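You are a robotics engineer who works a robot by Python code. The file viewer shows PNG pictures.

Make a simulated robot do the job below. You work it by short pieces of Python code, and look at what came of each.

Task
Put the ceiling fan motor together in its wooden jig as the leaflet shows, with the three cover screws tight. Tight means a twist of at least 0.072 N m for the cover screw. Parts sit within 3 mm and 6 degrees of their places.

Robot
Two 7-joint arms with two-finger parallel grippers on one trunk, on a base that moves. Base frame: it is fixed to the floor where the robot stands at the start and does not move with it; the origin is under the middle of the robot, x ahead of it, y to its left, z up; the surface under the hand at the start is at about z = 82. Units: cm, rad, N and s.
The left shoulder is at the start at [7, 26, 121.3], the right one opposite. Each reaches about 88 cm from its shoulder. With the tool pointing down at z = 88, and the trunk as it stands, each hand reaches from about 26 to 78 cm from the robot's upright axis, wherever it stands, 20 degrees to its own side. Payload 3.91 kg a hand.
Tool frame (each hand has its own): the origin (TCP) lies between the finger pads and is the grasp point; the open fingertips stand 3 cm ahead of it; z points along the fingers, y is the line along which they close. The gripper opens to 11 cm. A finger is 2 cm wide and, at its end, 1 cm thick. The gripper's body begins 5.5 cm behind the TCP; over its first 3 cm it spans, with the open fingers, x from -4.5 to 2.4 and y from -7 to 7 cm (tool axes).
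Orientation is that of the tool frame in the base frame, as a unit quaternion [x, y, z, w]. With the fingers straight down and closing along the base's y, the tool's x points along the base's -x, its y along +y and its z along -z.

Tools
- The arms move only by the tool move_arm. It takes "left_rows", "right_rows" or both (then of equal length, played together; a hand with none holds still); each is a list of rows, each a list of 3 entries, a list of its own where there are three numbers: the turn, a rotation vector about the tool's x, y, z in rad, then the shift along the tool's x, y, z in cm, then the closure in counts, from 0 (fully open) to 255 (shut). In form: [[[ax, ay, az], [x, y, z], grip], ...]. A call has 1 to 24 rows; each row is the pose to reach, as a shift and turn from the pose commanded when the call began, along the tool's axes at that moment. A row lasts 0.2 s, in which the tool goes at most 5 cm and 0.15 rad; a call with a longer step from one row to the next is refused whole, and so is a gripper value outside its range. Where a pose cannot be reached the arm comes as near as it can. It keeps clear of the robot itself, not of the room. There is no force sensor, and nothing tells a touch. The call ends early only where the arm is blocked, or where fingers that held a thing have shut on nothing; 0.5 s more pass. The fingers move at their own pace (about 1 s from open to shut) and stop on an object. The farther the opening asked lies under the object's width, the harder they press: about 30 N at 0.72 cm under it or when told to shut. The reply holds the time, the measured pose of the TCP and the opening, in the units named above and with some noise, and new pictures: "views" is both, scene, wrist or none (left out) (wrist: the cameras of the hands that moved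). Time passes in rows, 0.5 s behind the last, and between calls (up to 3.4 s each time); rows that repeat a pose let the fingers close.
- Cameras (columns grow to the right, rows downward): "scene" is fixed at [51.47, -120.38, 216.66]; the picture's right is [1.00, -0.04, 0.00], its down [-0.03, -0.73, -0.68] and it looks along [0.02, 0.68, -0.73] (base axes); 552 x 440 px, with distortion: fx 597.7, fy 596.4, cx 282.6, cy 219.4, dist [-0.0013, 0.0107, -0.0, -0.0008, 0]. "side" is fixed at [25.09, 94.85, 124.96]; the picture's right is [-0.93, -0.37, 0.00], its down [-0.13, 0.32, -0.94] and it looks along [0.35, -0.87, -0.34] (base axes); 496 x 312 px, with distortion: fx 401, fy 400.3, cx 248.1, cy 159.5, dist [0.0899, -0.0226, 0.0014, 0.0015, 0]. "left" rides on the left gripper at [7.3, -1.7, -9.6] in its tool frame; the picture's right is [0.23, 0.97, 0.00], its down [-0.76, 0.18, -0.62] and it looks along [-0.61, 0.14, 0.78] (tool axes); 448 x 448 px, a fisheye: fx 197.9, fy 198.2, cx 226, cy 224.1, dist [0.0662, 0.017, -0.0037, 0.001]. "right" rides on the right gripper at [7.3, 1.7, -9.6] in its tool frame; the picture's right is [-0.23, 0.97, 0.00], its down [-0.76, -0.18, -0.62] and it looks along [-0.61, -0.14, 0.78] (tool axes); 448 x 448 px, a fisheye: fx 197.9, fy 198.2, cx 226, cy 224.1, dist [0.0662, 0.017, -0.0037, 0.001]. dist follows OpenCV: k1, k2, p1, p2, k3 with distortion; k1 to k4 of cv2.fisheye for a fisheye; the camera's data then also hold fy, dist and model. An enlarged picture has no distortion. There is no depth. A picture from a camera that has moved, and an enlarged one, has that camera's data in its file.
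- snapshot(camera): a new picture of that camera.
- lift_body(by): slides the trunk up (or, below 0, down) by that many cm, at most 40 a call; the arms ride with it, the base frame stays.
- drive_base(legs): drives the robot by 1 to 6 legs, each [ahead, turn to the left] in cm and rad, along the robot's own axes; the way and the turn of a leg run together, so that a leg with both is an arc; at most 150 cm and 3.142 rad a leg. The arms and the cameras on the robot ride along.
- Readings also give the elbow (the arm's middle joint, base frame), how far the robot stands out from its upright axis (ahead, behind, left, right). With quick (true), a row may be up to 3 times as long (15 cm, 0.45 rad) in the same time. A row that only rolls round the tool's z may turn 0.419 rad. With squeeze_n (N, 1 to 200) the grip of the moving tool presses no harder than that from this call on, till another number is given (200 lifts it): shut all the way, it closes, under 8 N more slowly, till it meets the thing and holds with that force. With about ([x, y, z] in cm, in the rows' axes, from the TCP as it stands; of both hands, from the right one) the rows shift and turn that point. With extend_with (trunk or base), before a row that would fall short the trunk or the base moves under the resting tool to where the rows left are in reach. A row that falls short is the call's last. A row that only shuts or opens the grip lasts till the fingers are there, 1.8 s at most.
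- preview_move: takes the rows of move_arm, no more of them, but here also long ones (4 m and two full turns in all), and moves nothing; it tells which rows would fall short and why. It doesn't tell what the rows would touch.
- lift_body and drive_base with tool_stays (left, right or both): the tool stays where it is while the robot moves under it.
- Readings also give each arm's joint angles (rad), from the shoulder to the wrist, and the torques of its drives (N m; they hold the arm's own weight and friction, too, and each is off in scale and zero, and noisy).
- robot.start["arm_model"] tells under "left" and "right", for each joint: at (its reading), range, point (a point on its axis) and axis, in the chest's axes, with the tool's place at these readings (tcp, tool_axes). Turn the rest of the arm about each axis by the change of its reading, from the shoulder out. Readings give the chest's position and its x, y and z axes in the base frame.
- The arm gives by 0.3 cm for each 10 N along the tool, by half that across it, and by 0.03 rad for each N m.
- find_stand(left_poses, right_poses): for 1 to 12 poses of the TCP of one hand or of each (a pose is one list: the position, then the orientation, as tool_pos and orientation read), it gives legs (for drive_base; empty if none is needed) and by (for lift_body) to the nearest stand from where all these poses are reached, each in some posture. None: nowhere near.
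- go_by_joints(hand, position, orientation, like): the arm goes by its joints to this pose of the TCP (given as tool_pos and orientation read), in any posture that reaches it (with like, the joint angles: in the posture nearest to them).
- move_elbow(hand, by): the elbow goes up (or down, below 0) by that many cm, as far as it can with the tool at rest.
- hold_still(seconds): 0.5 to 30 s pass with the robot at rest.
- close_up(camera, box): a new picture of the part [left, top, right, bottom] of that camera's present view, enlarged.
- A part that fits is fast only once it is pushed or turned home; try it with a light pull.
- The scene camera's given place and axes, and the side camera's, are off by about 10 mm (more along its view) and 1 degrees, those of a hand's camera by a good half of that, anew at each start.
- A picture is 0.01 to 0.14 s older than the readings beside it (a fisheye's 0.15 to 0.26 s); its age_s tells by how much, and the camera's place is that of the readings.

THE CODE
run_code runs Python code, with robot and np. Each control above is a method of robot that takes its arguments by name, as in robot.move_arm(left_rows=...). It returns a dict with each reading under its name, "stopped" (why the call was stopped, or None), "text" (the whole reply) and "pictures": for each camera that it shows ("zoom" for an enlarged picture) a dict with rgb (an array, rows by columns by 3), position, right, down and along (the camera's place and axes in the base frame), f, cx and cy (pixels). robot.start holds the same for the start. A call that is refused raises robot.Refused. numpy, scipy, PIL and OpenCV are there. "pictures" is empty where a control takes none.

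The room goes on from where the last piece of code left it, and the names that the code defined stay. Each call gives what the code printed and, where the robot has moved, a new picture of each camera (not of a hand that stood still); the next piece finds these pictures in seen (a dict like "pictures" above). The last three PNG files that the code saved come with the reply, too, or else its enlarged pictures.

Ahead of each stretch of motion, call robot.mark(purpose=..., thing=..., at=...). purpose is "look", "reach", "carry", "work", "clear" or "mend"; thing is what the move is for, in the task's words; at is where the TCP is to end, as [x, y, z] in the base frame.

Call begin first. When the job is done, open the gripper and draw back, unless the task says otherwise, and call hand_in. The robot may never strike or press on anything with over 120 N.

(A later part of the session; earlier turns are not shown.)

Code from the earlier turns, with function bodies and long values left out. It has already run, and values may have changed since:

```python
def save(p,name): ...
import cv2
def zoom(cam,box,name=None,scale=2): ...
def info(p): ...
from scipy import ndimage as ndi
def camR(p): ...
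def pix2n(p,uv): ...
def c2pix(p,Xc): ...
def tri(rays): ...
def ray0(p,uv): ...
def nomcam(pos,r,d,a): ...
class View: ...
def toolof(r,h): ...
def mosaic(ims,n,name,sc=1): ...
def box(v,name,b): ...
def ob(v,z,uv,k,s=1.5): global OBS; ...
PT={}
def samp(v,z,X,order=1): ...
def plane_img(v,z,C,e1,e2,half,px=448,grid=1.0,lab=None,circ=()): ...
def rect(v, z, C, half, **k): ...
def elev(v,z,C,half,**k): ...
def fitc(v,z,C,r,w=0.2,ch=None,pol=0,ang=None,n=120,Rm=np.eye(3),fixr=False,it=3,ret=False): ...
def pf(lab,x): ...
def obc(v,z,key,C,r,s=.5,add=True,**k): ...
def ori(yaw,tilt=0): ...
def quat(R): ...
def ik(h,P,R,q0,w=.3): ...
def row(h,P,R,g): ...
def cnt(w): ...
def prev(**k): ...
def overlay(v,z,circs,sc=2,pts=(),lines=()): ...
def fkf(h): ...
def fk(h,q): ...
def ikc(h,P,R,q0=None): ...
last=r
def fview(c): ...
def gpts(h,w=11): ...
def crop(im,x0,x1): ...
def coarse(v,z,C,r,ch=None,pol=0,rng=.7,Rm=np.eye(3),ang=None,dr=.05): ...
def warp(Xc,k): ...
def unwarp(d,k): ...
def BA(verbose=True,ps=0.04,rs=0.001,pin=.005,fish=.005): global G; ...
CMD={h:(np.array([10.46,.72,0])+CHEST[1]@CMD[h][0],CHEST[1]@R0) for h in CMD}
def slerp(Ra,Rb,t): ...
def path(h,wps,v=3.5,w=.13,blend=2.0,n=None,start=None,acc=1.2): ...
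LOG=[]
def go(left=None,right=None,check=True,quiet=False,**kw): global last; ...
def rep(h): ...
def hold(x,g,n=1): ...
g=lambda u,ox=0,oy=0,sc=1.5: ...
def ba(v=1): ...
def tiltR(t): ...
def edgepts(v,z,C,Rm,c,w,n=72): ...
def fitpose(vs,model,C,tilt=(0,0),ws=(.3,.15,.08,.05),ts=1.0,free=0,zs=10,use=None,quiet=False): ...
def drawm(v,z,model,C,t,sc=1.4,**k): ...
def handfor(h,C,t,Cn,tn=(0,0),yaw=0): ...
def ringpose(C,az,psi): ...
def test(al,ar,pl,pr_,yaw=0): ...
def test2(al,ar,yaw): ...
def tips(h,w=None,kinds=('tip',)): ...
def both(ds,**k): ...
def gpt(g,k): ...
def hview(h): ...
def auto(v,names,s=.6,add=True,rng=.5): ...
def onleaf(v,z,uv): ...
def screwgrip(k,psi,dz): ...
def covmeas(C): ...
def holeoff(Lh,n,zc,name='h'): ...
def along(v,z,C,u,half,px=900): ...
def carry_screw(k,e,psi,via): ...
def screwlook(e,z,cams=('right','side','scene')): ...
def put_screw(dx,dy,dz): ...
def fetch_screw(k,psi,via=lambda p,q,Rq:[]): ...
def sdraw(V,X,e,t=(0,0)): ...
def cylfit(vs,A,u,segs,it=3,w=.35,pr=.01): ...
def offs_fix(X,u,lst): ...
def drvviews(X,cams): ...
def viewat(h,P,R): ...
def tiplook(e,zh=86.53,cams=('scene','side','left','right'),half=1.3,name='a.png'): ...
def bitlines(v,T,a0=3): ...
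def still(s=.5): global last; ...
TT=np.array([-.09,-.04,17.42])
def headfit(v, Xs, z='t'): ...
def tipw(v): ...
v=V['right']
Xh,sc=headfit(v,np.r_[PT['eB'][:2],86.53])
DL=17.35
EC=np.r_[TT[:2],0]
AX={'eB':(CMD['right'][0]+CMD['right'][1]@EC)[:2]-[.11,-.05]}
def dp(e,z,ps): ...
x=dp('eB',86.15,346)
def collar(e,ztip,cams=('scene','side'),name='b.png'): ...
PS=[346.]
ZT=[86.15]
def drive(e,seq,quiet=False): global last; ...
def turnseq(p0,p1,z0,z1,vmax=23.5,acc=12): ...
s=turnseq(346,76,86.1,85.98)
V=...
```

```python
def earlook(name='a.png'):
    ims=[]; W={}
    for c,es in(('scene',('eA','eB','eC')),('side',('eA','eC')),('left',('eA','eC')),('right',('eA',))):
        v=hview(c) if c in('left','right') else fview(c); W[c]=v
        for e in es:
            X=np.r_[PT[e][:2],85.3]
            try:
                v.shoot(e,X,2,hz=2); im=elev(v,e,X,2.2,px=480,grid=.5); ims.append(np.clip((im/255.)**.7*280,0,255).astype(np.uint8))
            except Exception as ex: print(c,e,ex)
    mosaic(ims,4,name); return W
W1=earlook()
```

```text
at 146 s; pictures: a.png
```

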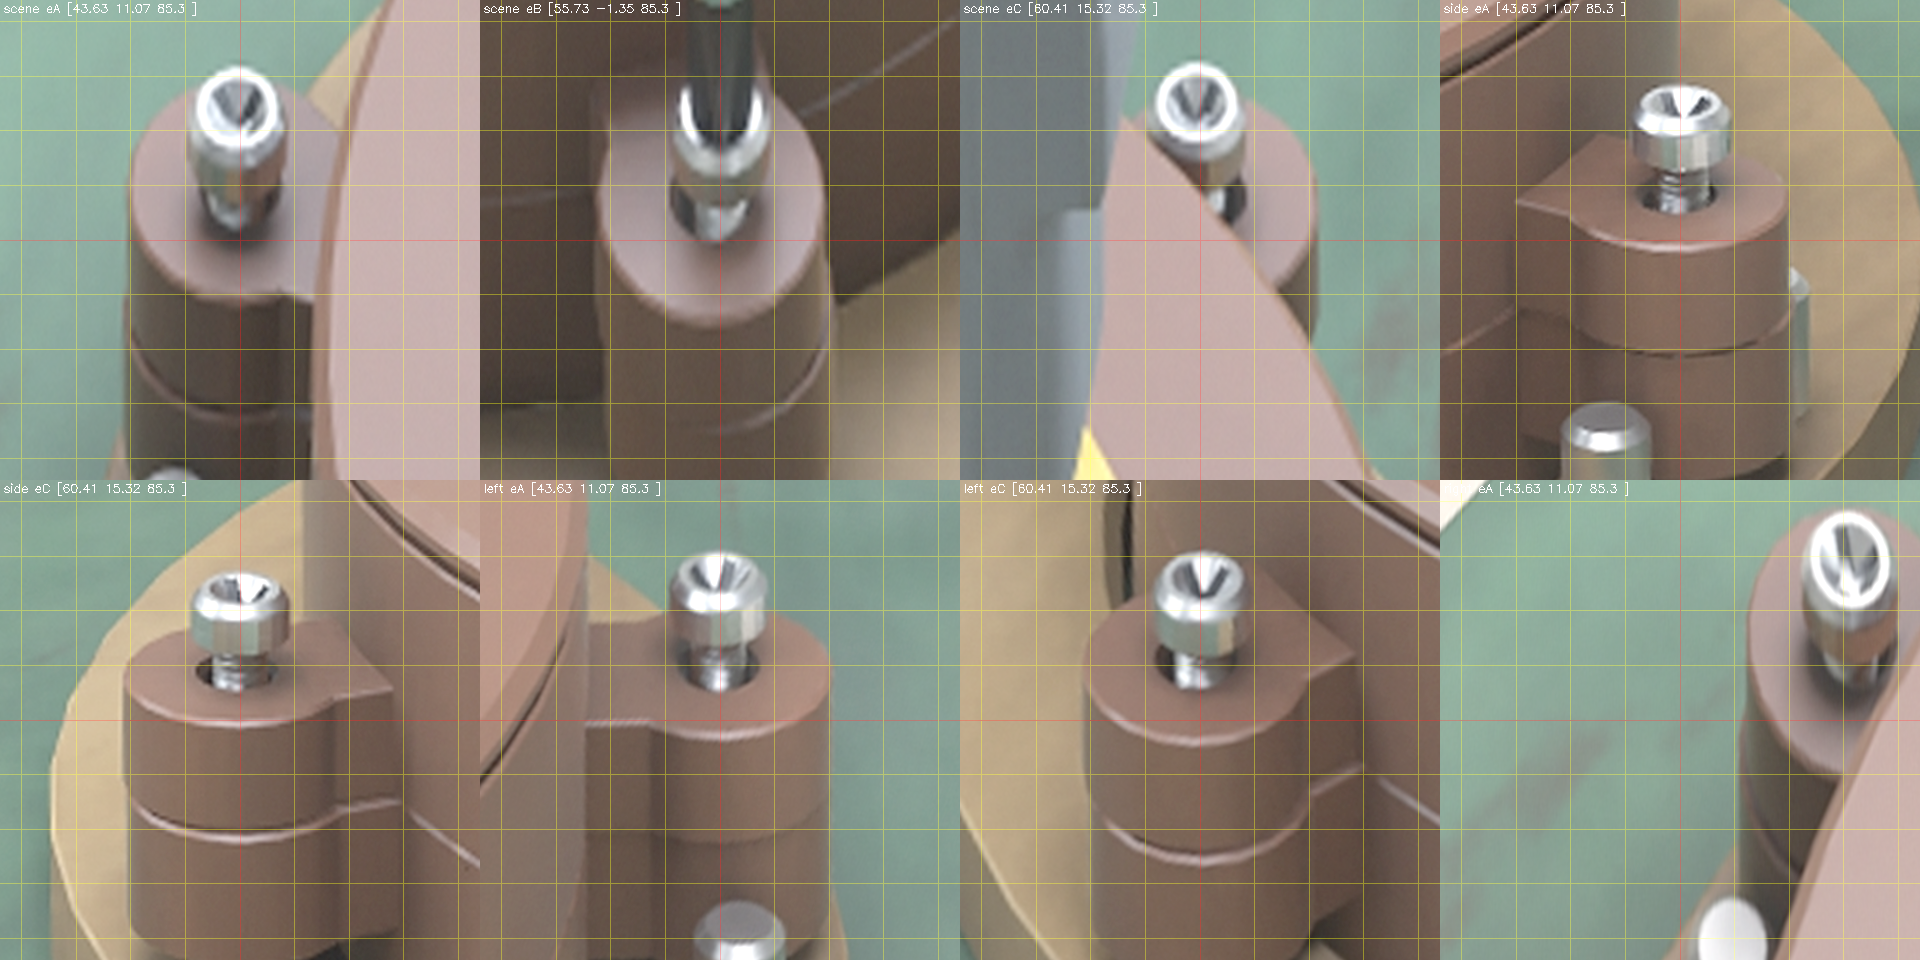

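```python
s=[(86.5,76),(86.95,76)]+turnseq(76,346,87.0,87.0)
drive('eB',s+s[-1:]*2)
V=tiplook('eB',86.48)
v=V['right']; Xh,sc=headfit(v,np.r_[PT['eB'][:2],86.48-.1]); print(Xh,sc,'tip',tipw(v),'tip-head',tipw(v)-Xh)
```

```text
t=149.1 right cmd [ 55.452  -1.28  104.35 ] read-cmd [ 0.258  0.05  -0.07 ] [0. 0. 4.] open 3.27 
   q [2.231, 0.143, -2.155, 2.039, -0.869, 0.386, -2.482] tq [17.82, 1.63, 6.04, -2.64, -0.12, 0.08, 0.24] chest 121.38
[55.732 -1.389 86.38 ] 35.11838935274412 tip [55.669 -1.356 86.9  ] tip-head [-0.063  0.033  0.52 ]
at 149 s; pictures: scene, right, side, a.png
```

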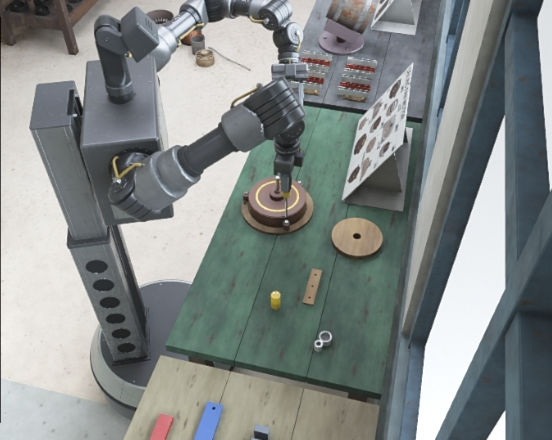

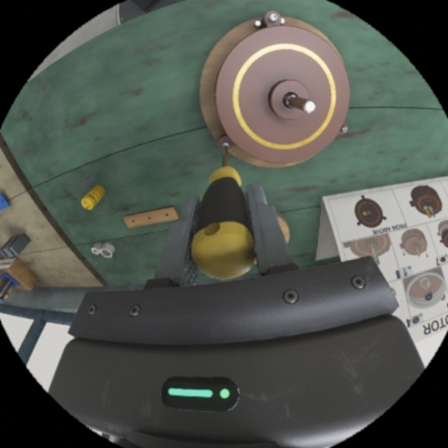

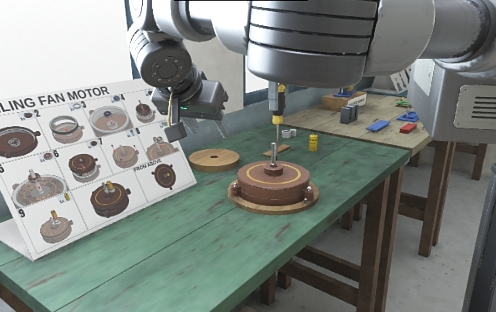

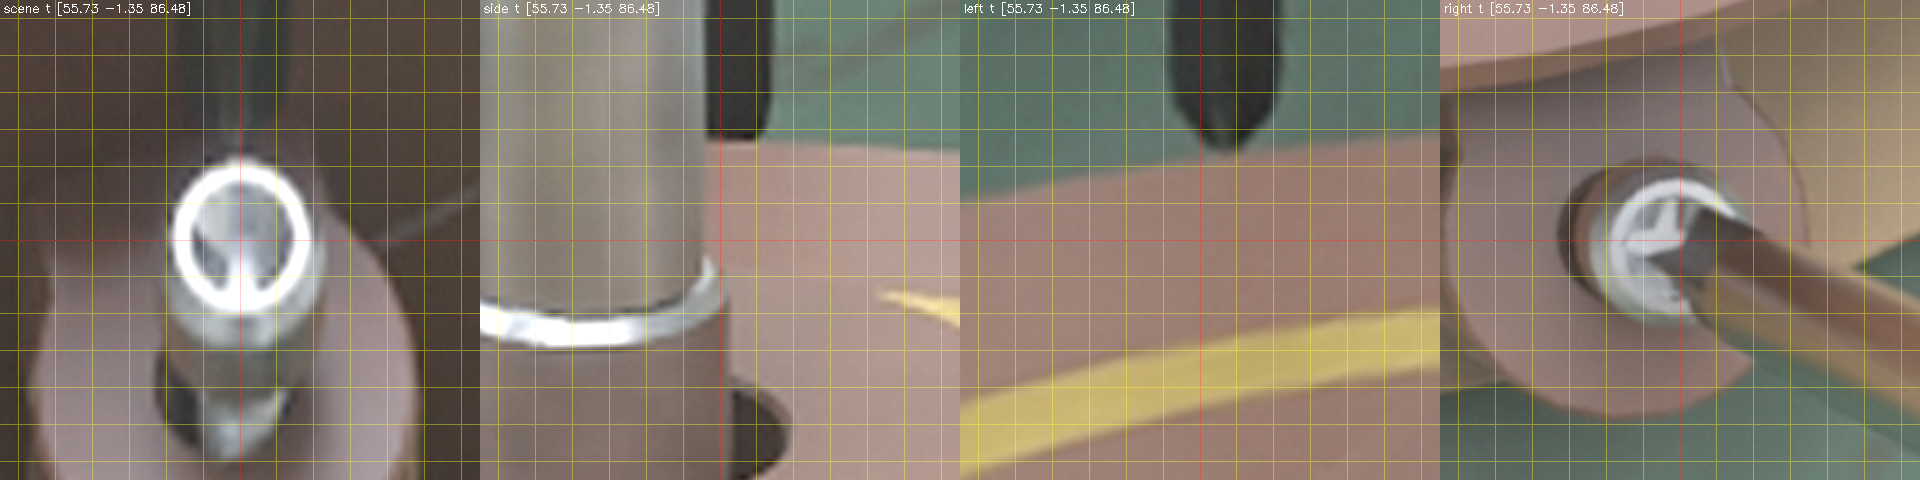

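```python
def meas(e,zh,show=True):
    v=fview('scene'); Xs=np.r_[PT[e][:2],zh]; v.shoot('c',Xs+[0,0,.2],1.2,hz=1.5)
    w=fview('side'); w.shoot('c',Xs+[0,0,.2],1.2,hz=1.5)
    d=Xs-w.pose()[0];d[2]=0;d/=np.linalg.norm(d);n=np.array([d[1],-d[0],0]); zs=np.arange(zh+.6,zh+1.8,.005)
    I=np.nanmean([samp(w,'c',np.r_[PT[e][:2],0]-.29*d+o*n+zs[:,None]*[0,0,1]).mean(1) for o in(0,.04,.08,.12)],0)
    zc=zs[np.nanargmax(ndi.gaussian_filter1d(I,4,order=1))]
    r=hview('right'); r.shoot('c',Xs,1.2)
    print('collar z %.3f tip z %.3f cmd %.3f'%(zc,zc-1.6,ZT[0]))
    ims=[elev(v,'c',Xs,1.6,px=560,grid=.2),elev(w,'c',Xs,1.6,px=560,grid=.2),plane_img(r,'c',Xs,np.array([1.,0,0]),np.array([0,-1.,0]),1.2,px=560,grid=.2)]
    ims=[np.clip((im/255.)**.75*280,0,255).astype(np.uint8) for im in ims]
    if show: mosaic(ims,3,'a.png')
    return zc-1.6,ims
def stroke(zt,p0,p1,pre=.22):
    # zt: seated tip height before the stroke
    return [(zt+.3,p0),(zt-.1,p0)]+turnseq(p0,p1,zt-pre,zt-pre-.05)
def rewind(zt,p1,p0): return [(zt+.35,p1+2)]+turnseq(p1+2,p0,zt+.85,zt+.75,acc=9)
s=stroke(86.17,351,76); drive('eB',s)
zt,_=meas('eB',86.44)
```

```text
t=152.5 right cmd [ 55.469  -1.419 103.25 ] read-cmd [ 0.201 -0.051  0.17 ] [-2. -7.  3.] open 3.27 
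   q [2.011, 0.229, -1.866, 2.021, -1.216, 0.298, 2.175] tq [16.76, 0.95, 5.79, -1.13, 0.0, 0.38, 0.25] chest 121.56
collar z 87.690 tip z 86.090 cmd 85.900
at 153 s; pictures: scene, right, side, a.png
```

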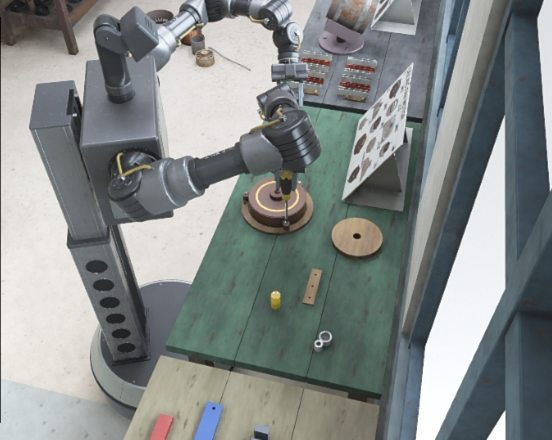

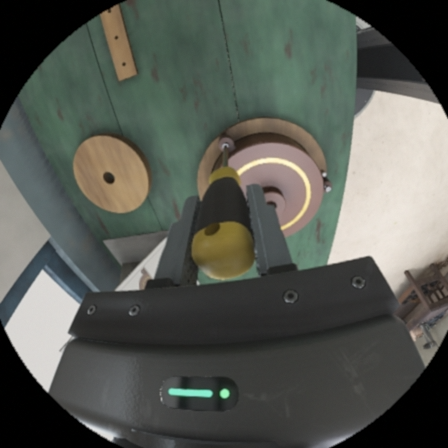

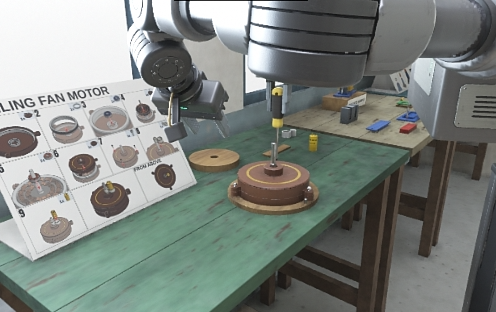

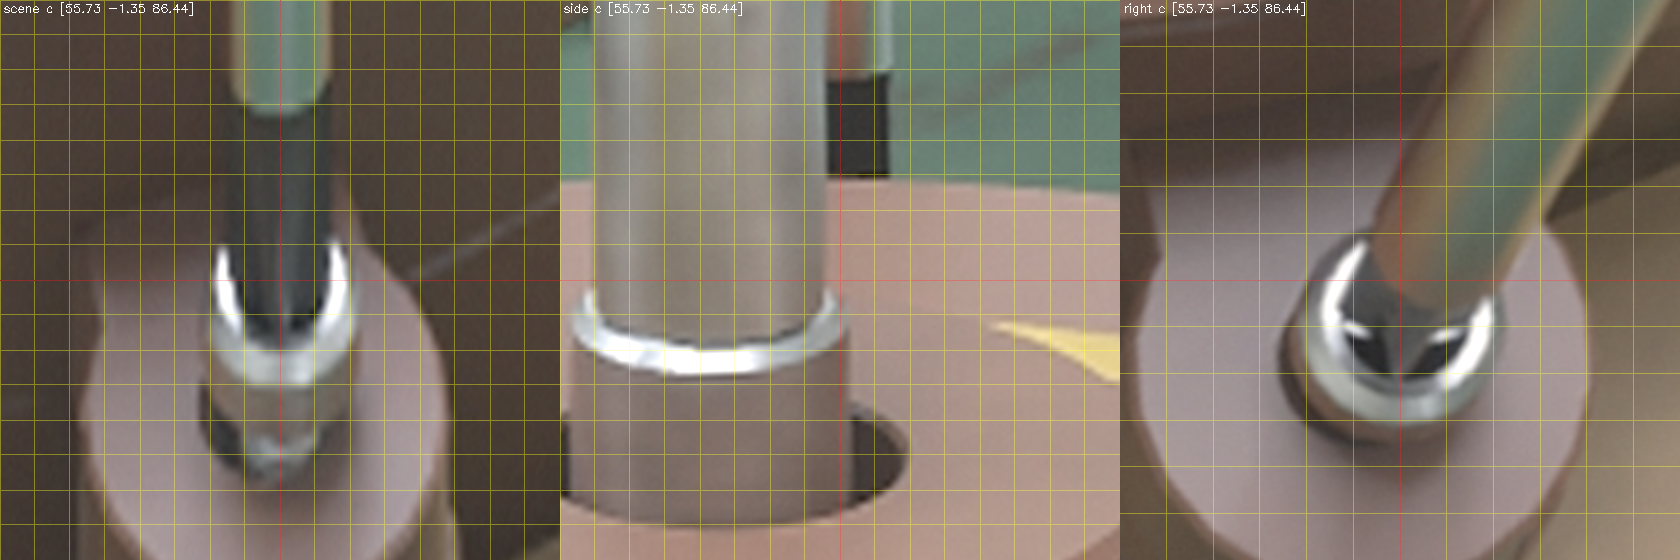

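```python
def cycle(e,zt,p0,p1,pre=.25):
    s=rewind(zt,PS[0],p0)+stroke(zt,p0,p1,pre)
    k=len(rewind(zt,PS[0],p0))
    drive(e,s[:k],quiet=True); drive(e,s[k:])
print(len(rewind(zt,76,351)),len(stroke(zt,351,76)))
IM=[]
for i in range(3):
    cycle('eB',zt,351,76)
    z2,ims=meas('eB',zt+.3,False); IM+=ims; d=zt-z2; zt=z2
    if not .03<d<.08 or abs(last['right_joint torques'][6]-.24)>.15: break
mosaic(IM,3,'a.png')
```

```text
15 15
t=159.4 right cmd [ 55.469  -1.419 103.14 ] read-cmd [0.231 0.179 0.17 ] [-3. -2.  1.] open 3.27 
   q [2.014, 0.227, -1.871, 2.018, -1.211, 0.304, 2.175] tq [16.54, 0.28, 5.37, -0.78, 0.34, 0.32, 0.22] chest 121.46
collar z 87.635 tip z 86.035 cmd 85.790
t=166.4 right cmd [ 55.469  -1.419 103.085] read-cmd [0.191 0.039 0.335] [-2. -7.  3.] open 3.27 
   q [2.011, 0.229, -1.868, 2.023, -1.215, 0.297, 2.175] tq [16.23, 0.2, 5.36, -0.91, 0.08, 0.39, 0.19] chest 121.49
collar z 87.575 tip z 85.975 cmd 85.735
t=173.2 right cmd [ 55.469  -1.419 103.025] read-cmd [0.191 0.019 0.255] [-1. -8.  1.] open 3.27 
   q [2.0, 0.229, -1.857, 2.023, -1.227, 0.291, 2.178] tq [16.12, 0.59, 5.3, -0.3, 0.08, 0.17, 0.24] chest 121.55
collar z 87.520 tip z 85.920 cmd 85.675
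at 173 s; pictures: scene, side, a.png
```

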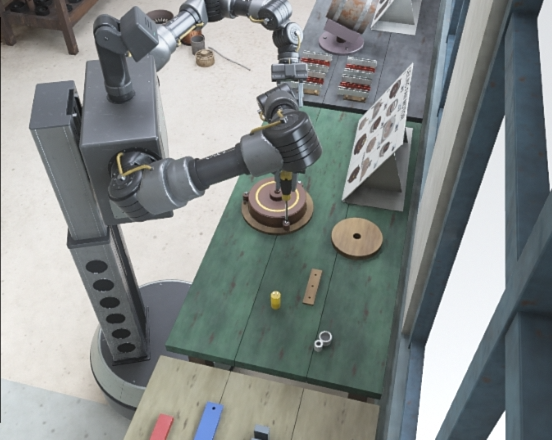

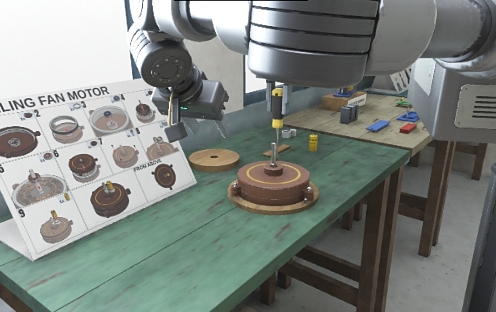

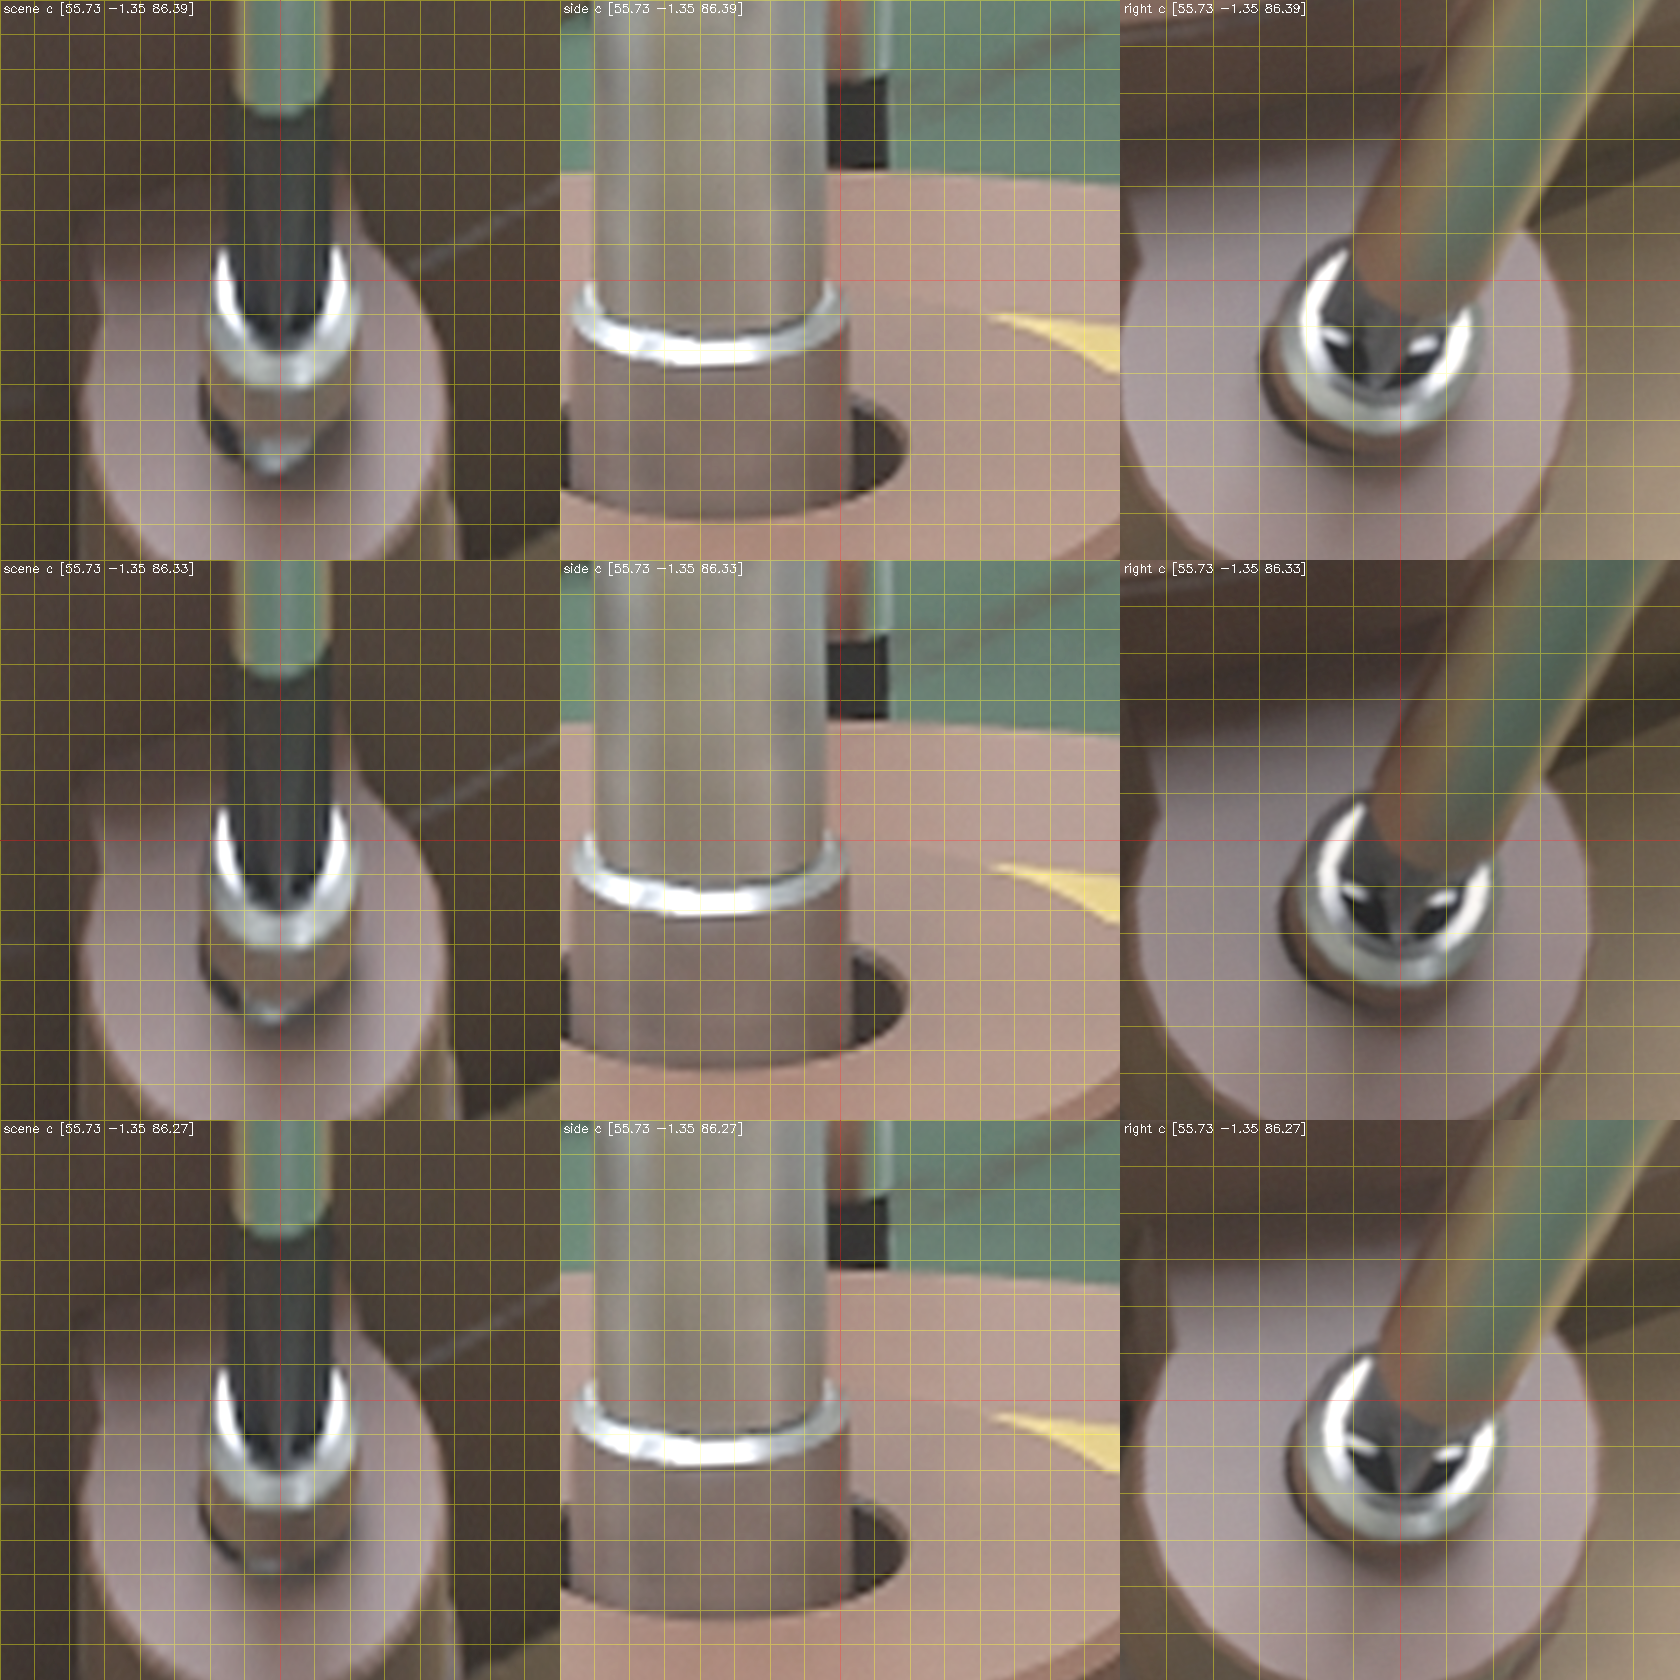

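```python
cycle('eB',zt,351,76)
zt,ims=meas('eB',zt+.3)
```

```text
t=180.1 right cmd [ 55.469  -1.419 102.97 ] read-cmd [0.191 0.069 0.22 ] [-5. -4.  1.] open 3.27 
   q [2.004, 0.229, -1.866, 2.018, -1.218, 0.297, 2.175] tq [15.98, 0.13, 5.35, -0.85, 0.18, 0.19, 0.28] chest 121.43
collar z 87.460 tip z 85.860 cmd 85.620
at 180 s; pictures: scene, side, a.png
```

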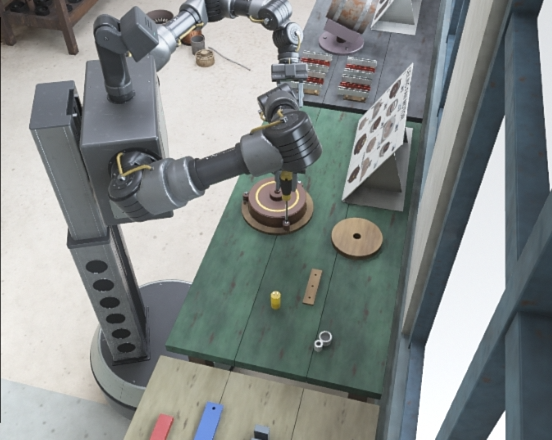

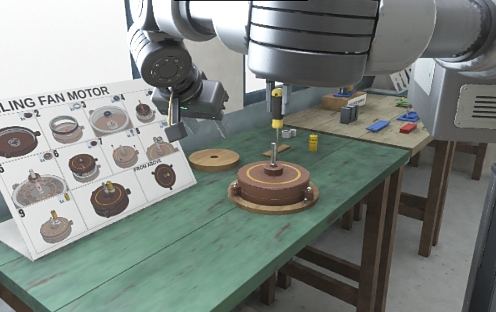

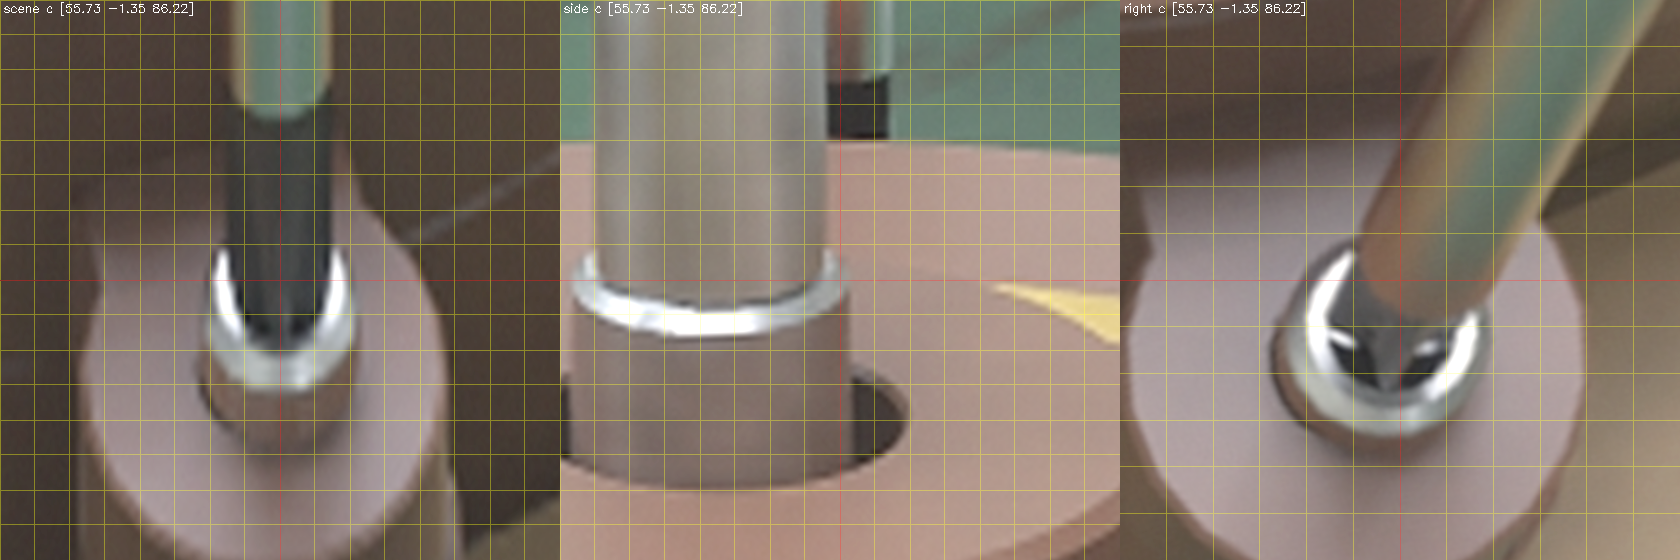

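```python
def tq7(): return last['right_joint torques'][6]
def finish(e,zt,p0,p1,first=50,step=45,pre=.42,thr=.09):
    drive(e,rewind(zt,PS[0],p0),quiet=True)
    drive(e,[(zt+.3,p0),(zt-.1,p0)]+turnseq(p0,p0-first,zt-pre+.05,zt-pre))
    while True:
        z,ims=meas(e,zt+.33,False)
        if abs(tq7()-.23)>thr or z>zt+.02 or PS[0]<=p1+1: break
        drive(e,turnseq(PS[0],max(p1,PS[0]-step),ZT[0],ZT[0]-.01,acc=23))
    mosaic(ims,3,'a.png'); return z
z2=finish('eB',zt,351,76)
```

```text
t=185.2 right cmd [ 55.517  -1.243 102.79 ] read-cmd [0.183 0.123 0.39 ] [-0. -4.  3.] open 3.27 
   q [2.166, 0.159, -2.112, 2.033, -0.934, 0.344, -1.712] tq [14.67, 1.53, 4.29, -1.34, 0.11, -0.09, 0.27] chest 121.52
collar z 87.430 tip z 85.830 cmd 85.440
t=186.1 right cmd [ 55.59   -1.263 102.78 ] read-cmd [0.16  0.123 0.39 ] [ 1. -7.  1.] open 3.27 
   q [2.135, 0.178, -2.061, 2.03, -0.993, 0.333, -0.935] tq [15.21, 0.72, 4.26, -0.66, 0.08, 0.18, 0.18] chest 121.47
collar z 87.430 tip z 85.830 cmd 85.430
t=187.1 right cmd [ 55.627  -1.329 102.77 ] read-cmd [0.283 0.109 0.45 ] [ 1. -4.  4.] open 3.27 
   q [2.096, 0.195, -2.007, 2.025, -1.058, 0.321, -0.164] tq [14.47, 0.74, 4.22, -0.49, 0.12, 0.41, 0.27] chest 121.54
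collar z 87.425 tip z 85.825 cmd 85.420
t=187.9 right cmd [ 55.607  -1.402 102.76 ] read-cmd [0.153 0.042 0.42 ] [ 3. -6.  4.] open 3.27 
   q [2.063, 0.213, -1.958, 2.023, -1.114, 0.312, 0.606] tq [13.85, -0.01, 4.25, -0.92, 0.09, 0.19, 0.22] chest 121.54
collar z 87.420 tip z 85.820 cmd 85.410
t=188.8 right cmd [ 55.541  -1.439 102.75 ] read-cmd [0.219 0.079 0.46 ] [-1. -6.  5.] open 3.27 
   q [2.035, 0.22, -1.911, 2.021, -1.169, 0.304, 1.389] tq [14.07, -0.26, 4.28, -0.71, 0.06, 0.19, 0.4] chest 121.41
collar z 87.420 tip z 85.820 cmd 85.400
at 189 s; pictures: scene, right, side, a.png
```

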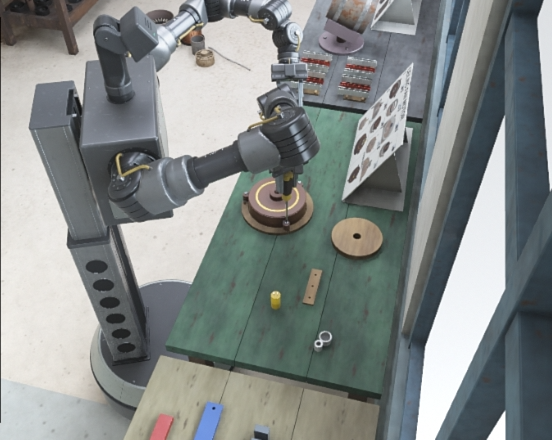

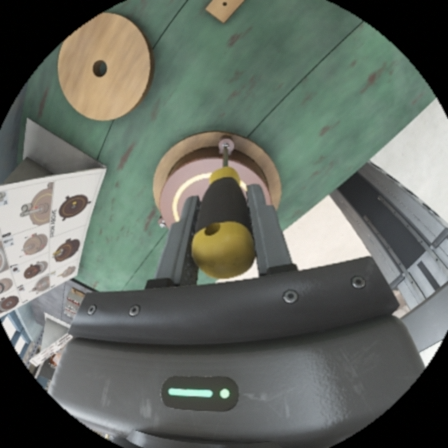

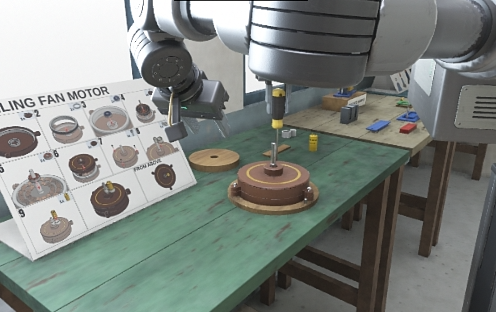

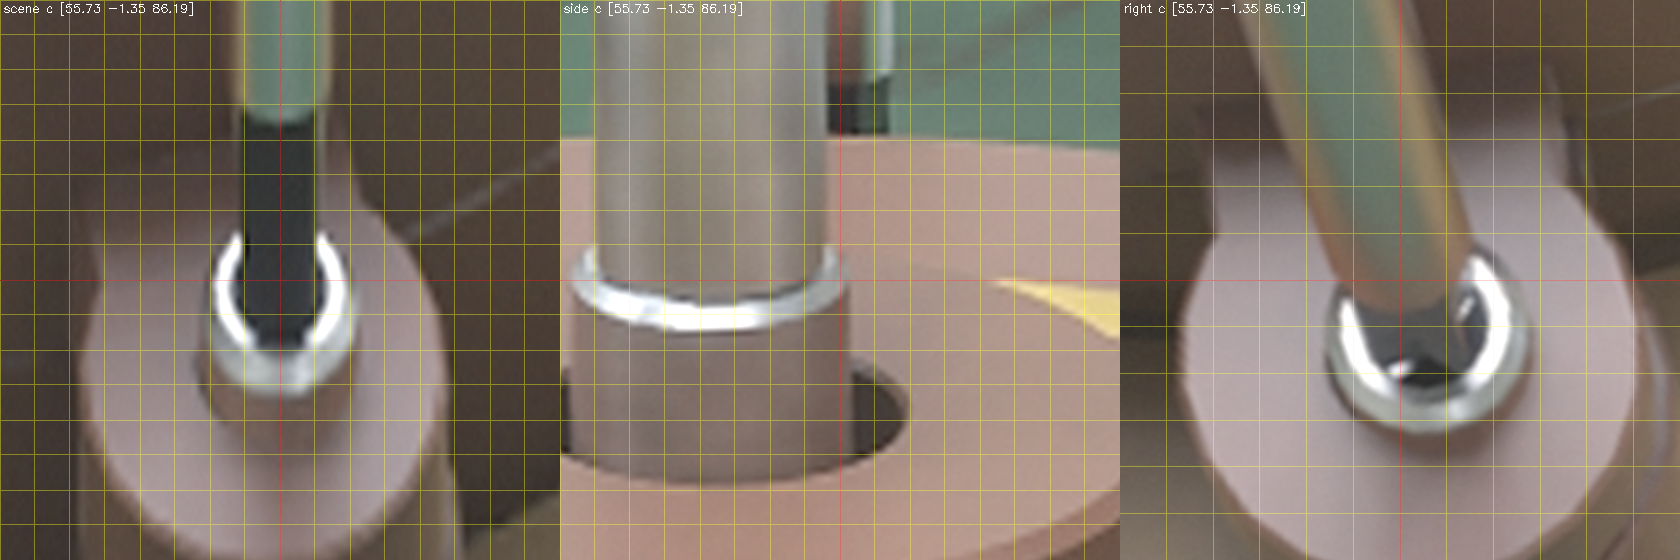

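```python
base=[l['right_joint torques'][6] for l in LOG[-22:-1]]; print('base',np.round(np.mean(base),3),np.round(np.std(base),3),base)
r=robot.snapshot(camera='scene'); print([k for k in r], r.get('right_joint torques'))
def tqavg(n=3):
    t=[tq7()]
    for i in range(n): still(); t.append(tq7())
    print('tq7',t,'twist %.3f'%(np.mean(t)-np.mean(base))); return np.mean(t)-np.mean(base)
tqavg(3); rep('right'); meas('eB',86.17)
```

```text
base 0.229 0.038 [0.14, 0.19, 0.25, 0.22, 0.19, 0.26, 0.24, 0.25, 0.22, 0.22, 0.23, 0.19, 0.22, 0.24, 0.22, 0.28, 0.31, 0.27, 0.18, 0.27, 0.22]
['stopped', 'text', 'taken', 'pictures'] None
tq7 [0.4, 0.36, 0.36, 0.33] twist 0.133
t=190.3 right cmd [ 55.541  -1.439 102.75 ] read-cmd [0.229 0.079 0.46 ] [-1. -6. -1.] open 3.27 
   q [2.035, 0.222, -1.911, 2.019, -1.169, 0.305, 1.393] tq [14.7, 0.0, 4.04, -0.31, 0.21, 0.06, 0.33] chest 121.4
collar z 87.420 tip z 85.820 cmd 85.400
at 190 s; pictures: scene, side, a.png
```

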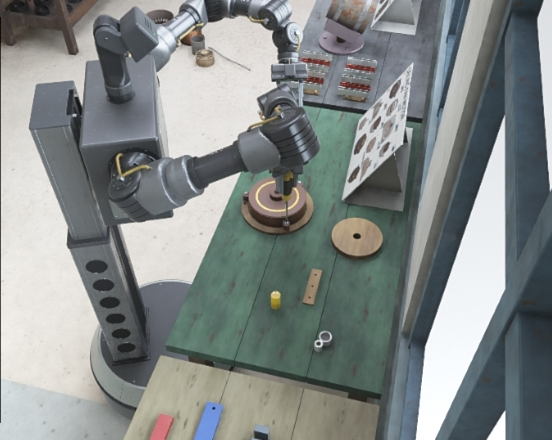

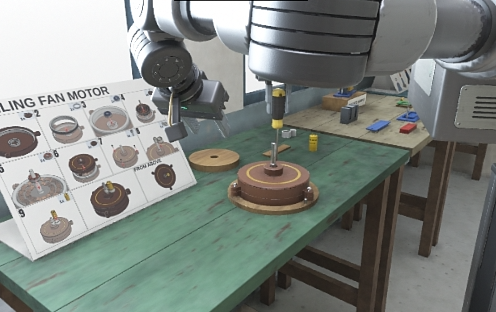

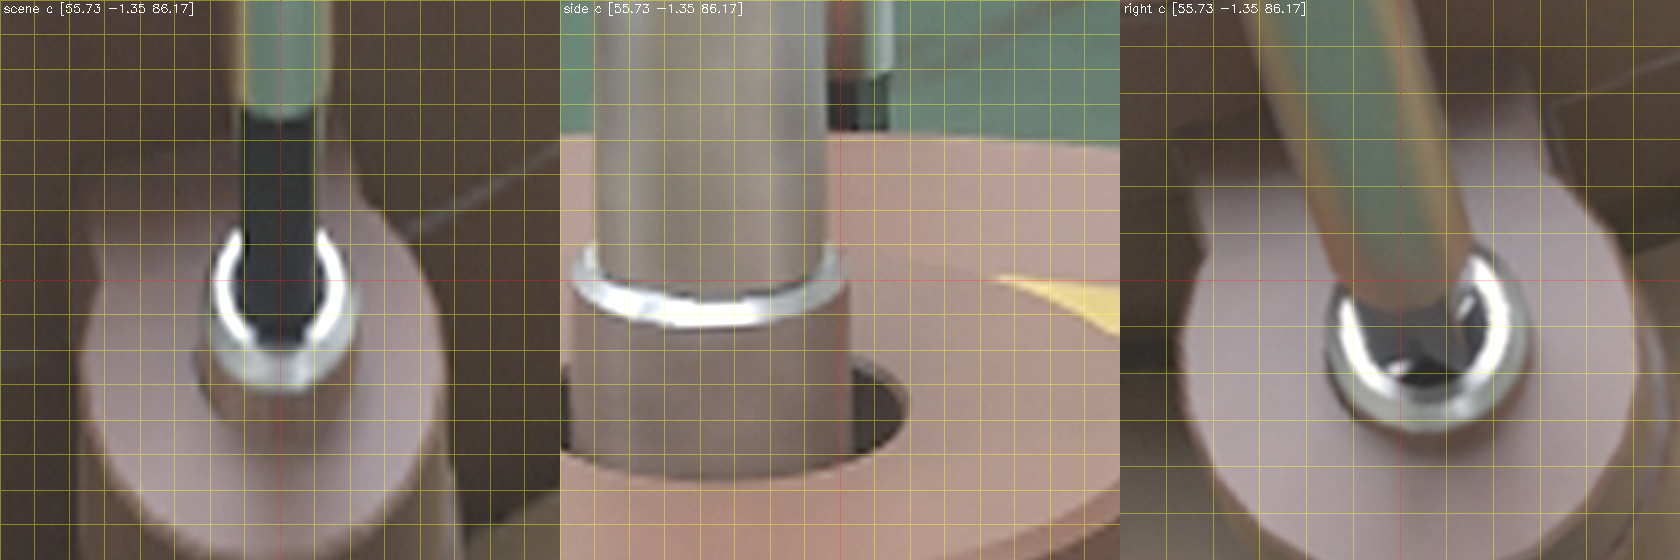

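```python
drive('eB',[(85.38,PS[0]-10)])
tqavg(2); meas('eB',86.17)
```

```text
t=190.9 right cmd [ 55.524  -1.439 102.73 ] read-cmd [0.226 0.099 0.48 ] [-2. -3. 11.] open 3.27 
   q [2.025, 0.222, -1.895, 2.019, -1.187, 0.302, 1.557] tq [15.12, -0.39, 4.5, -0.39, 0.14, 0.0, 0.52] chest 121.4
tq7 [0.52, 0.37, 0.35] twist 0.184
collar z 87.415 tip z 85.815 cmd 85.380
at 192 s; pictures: scene, right, side, a.png
```

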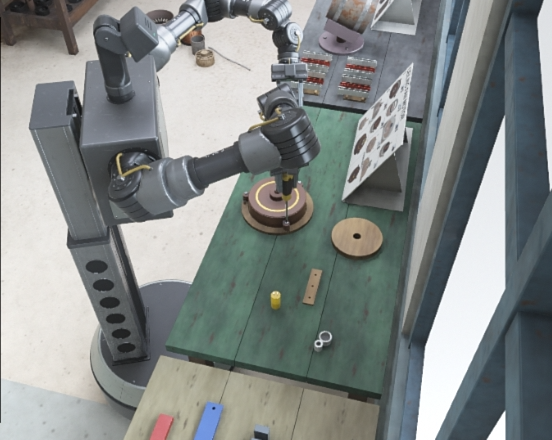

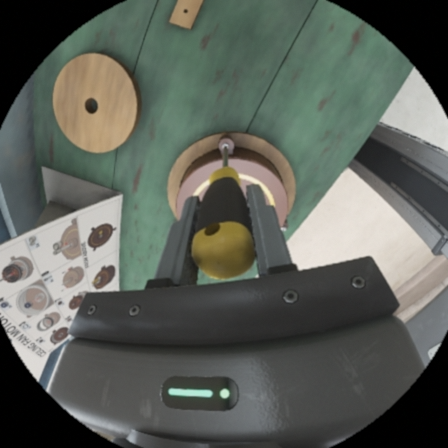

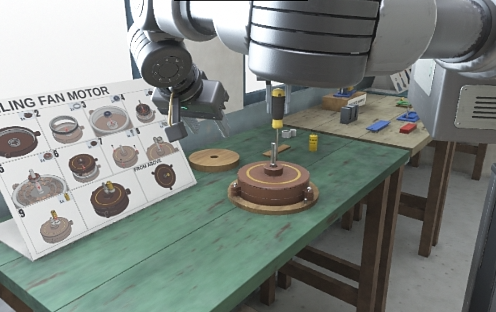

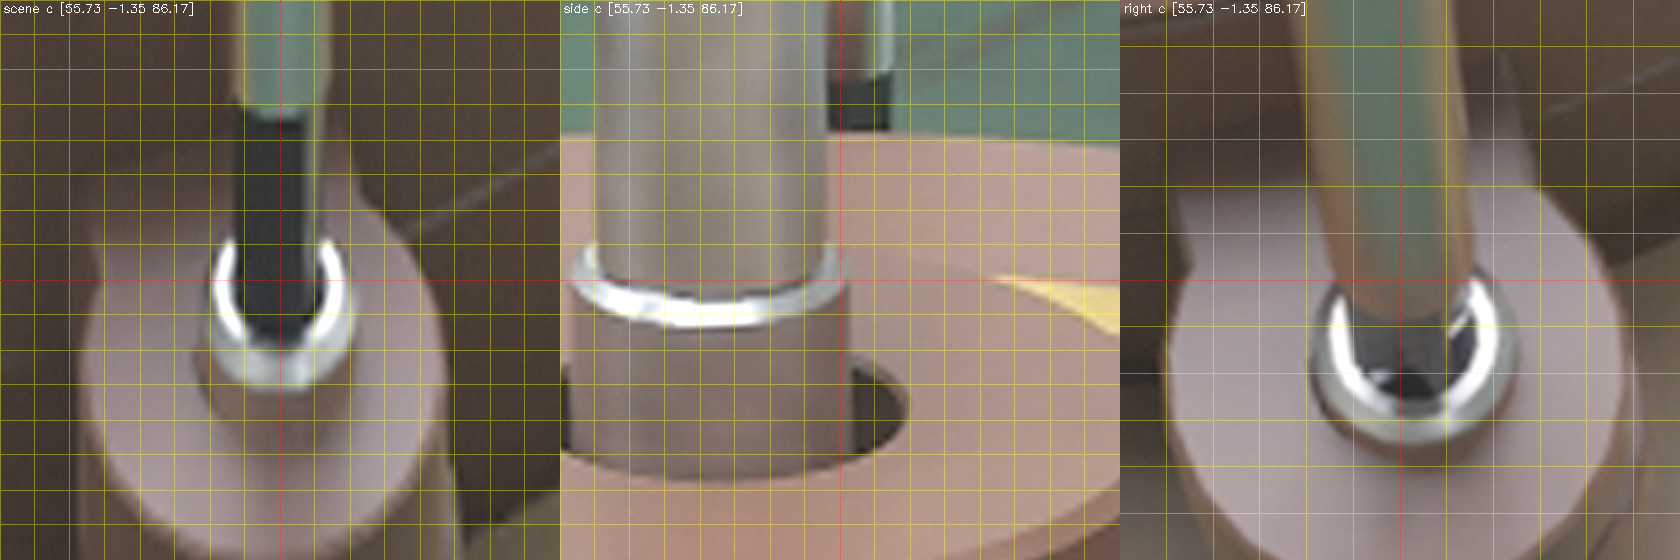

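```python
for ps in(307,62): print(ps,ikc('right',np.r_[PT['eA'][:2],103.5],ori(ps))[0])
dB=AX['eB']-PT['eB'][:2]; print(dB)
AX['eA']=PT['eA'][:2]+dB+[.03,0]
def transfer(e0,e1,p1,zend=87.1,zc=88.9):
    global last
    p0=PS[0]; ts=turnseq(p0+3,p1,0,1,acc=9); n=len(ts)
    seq=[(AX[e0],ZT[0]+.7,p0+2),(AX[e0],87.3,p0+3)]
    t=np.arange(1,n+1)/n; s=t*t*(3-2*t)
    for k in range(n):
        d=np.linalg.norm(AX[e1]-AX[e0])*min(s[k],1-s[k])
        seq.append((AX[e0]+(AX[e1]-AX[e0])*s[k],88.2+(zc+.4-88.2)*min(1,np.sqrt(d/4)),ts[k][1]))
    seq+=[(AX[e1],87.6,p1),(AX[e1],zend,p1)]
    p,r=CMD['right']; rows=[]
    for xy,z,ps in seq:
        R=ori(ps);P=np.r_[xy,z+DL]-R@EC; rows.append([[0.,0.,float(np.radians(p0-ps))],(r.T@(P-p)).tolist(),255])
    return seq,rows,(P,R)
seq,rows,E=transfer('eB','eA',307)
for x in seq: print(x)
```

```text
307 [ 2.007 -0.157 -1.689  1.998 -1.217  0.314 -1.451]
62 [ 2.    -0.157 -1.681  1.997 -1.228  0.311  2.823]
[-0.203  0.008]
(array([55.529, -1.341]), 86.08, np.float64(113.0))
(array([55.529, -1.341]), 87.3, np.float64(114.0))
(array([55.191, -0.993]), np.float64(88.58295418426245), np.float64(122.90769230769232))
(array([54.274, -0.05 ]), np.float64(88.93804777123233), np.float64(140.72307692307692))
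(array([52.922,  1.341]), np.float64(89.26364004324653), np.float64(163.9820512820513))
(array([51.281,  3.029]), 89.30000000000001, np.float64(187.24102564102566))
(array([49.495,  4.867]), 89.30000000000001, np.float64(210.5))
(array([47.709,  6.704]), 89.30000000000001, np.float64(233.75897435897434))
(array([46.067,  8.393]), np.float64(89.26364004324653), np.float64(257.0179487179487))
(array([44.716,  9.783]), np.float64(88.93804777123233), np.float64(280.2769230769231))
(array([43.798, 10.727]), np.float64(88.58295418426245), np.float64(298.0923076923077))
(array([43.46 , 11.074]), np.float64(88.2), np.float64(307.0))
(array([43.46 , 11.074]), 87.6, 307)
(array([43.46 , 11.074]), 87.1, 307)
at 192 s; pictures: none, as the robot has not moved
```

```python
robot.mark(purpose='carry',thing='screwdriver to the second cover screw',at=E[0].tolist())
try:
    last=robot.move_arm(right_rows=rows); print(last['stopped'],'short' in last['text'])
    CMD['right']=E; PS[0]=307; ZT[0]=87.1
    still(); rep('right')
    V=tiplook('eA',86.53)
    v=V['right']; Xh,sc=headfit(v,np.r_[PT['eA'][:2],86.53-.1]); print(Xh,sc,'tip',tipw(v),'tip-head',tipw(v)-Xh)
    X=tipw(v); v.shoot('u',X,.55,hz=.3)
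    mosaic([cv2.resize(v.z['u']['rgb'],None,fx=2,fy=2,interpolation=cv2.INTER_CUBIC)[250:650,250:650],overlay(v,'u',[],2,lines=bitlines(v,TT))[250:650,250:650]],2,'b.png',2)
except robot.Refused as e: print('refused',e)
```

```text
refused row 3 steps farther than a row can; nothing moved
at 192 s; pictures: scene, side
```

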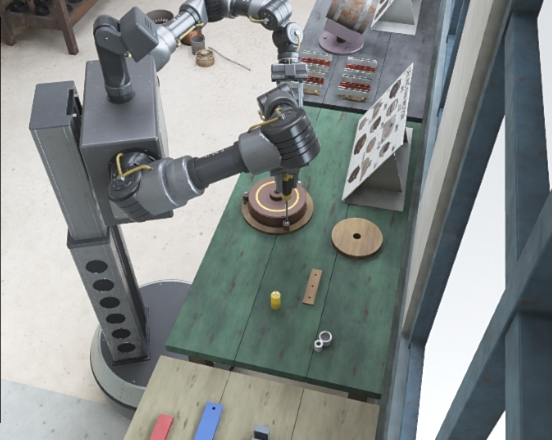

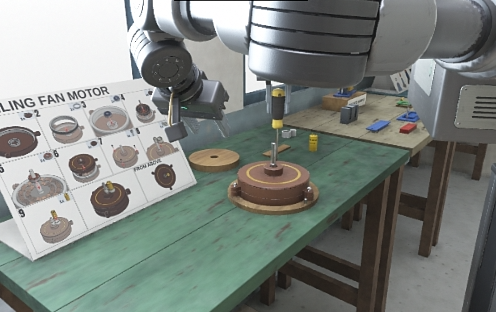

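```python
def transfer(e0,e1,p1,zend=87.1,zc=89.2):
    p0=PS[0]; n=max(13,int(np.ceil(abs(p1-p0-2)/8.5)))
    I=np.eye(3); a=np.r_[AX[e0],ZT[0]+.9]
    pts=path('right',[(np.r_[AX[e0],zc],I,0),(np.r_[AX[e1],zc],I,0),(np.r_[AX[e1],zend],I,0)],v=1.8,blend=1.2,n=n,start=(a,I,0),acc=.9)
    seq=[(a,p0+2)]+[(x[0],p0+2+(p1-p0-2)*(k+1)/len(pts)) for k,x in enumerate(pts)]
    return [(X+[0,0,DL]-ori(ps)@EC,ori(ps),255) for X,ps in seq]
T=transfer('eB','eA',307); print(len(T)); print(np.round([t[0]-[0,0,DL] for t in T],2))
go(right=T,check=False); PS[0]=307; ZT[0]=87.1
def hoverlook(e,zh):
    global V
    still(); rep('right')
    V=tiplook(e,zh)
    v=V['right']; Xh,sc=headfit(v,np.r_[PT[e][:2],zh-.1]); print(Xh,sc,'tip',tipw(v),'tip-head',tipw(v)-Xh)
    X=tipw(v); v.shoot('u',X,.55,hz=.3)
    mosaic([cv2.resize(v.z['u']['rgb'],None,fx=2,fy=2,interpolation=cv2.INTER_CUBIC)[250:650,250:650],overlay(v,'u',[],2,lines=bitlines(v,TT))[250:650,250:650]],2,'b.png',2)
hoverlook('eA',86.53)
```

```text
24
[[55.53 -1.44 86.28]
 [55.54 -1.44 86.65]
 [55.56 -1.44 87.54]
 [55.52 -1.38 88.52]
 [55.19 -1.02 89.08]
 [54.56 -0.35 89.2 ]
 [53.84  0.41 89.2 ]
 [53.12  1.17 89.2 ]
 [52.39  1.94 89.2 ]
 [51.67  2.7  89.2 ]
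 [50.94  3.47 89.2 ]
 [50.21  4.24 89.2 ]
 [49.48  5.   89.2 ]
 [48.74  5.77 89.2 ]
 [48.    6.53 89.2 ]
 [47.27  7.3  89.2 ]
 [46.53  8.06 89.2 ]
 [45.78  8.82 89.2 ]
 [45.04  9.58 89.2 ]
 [44.3  10.34 89.2 ]
 [43.7  10.94 88.99]
 [43.47 11.17 88.25]
 [43.45 11.17 87.41]
 [43.44 11.17 87.1 ]]
t=198.0 right cmd [ 43.438  11.17  104.45 ] read-cmd [ 0.102  0.08  -0.01 ] [-4. -3.  3.] open 3.27 
   q [2.217, -0.192, -1.883, 2.019, -0.904, 0.387, -1.396] tq [15.27, 6.86, 5.73, -2.45, -0.02, -0.08, 0.22] chest 121.38
t=198.5 right cmd [ 43.438  11.17  104.45 ] read-cmd [ 0.102  0.08  -0.01 ] [-4. -3.  3.] open 3.27 
   q [2.217, -0.192, -1.883, 2.019, -0.904, 0.387, -1.396] tq [15.73, 6.13, 5.78, -2.83, -0.07, 0.03, 0.22] chest 121.38
[43.514 11.026 86.43 ] 32.4769662031751 tip [43.648 10.997 87.001] tip-head [ 0.134 -0.029  0.571]
at 198 s; pictures: scene, right, side, a.png, b.png
```

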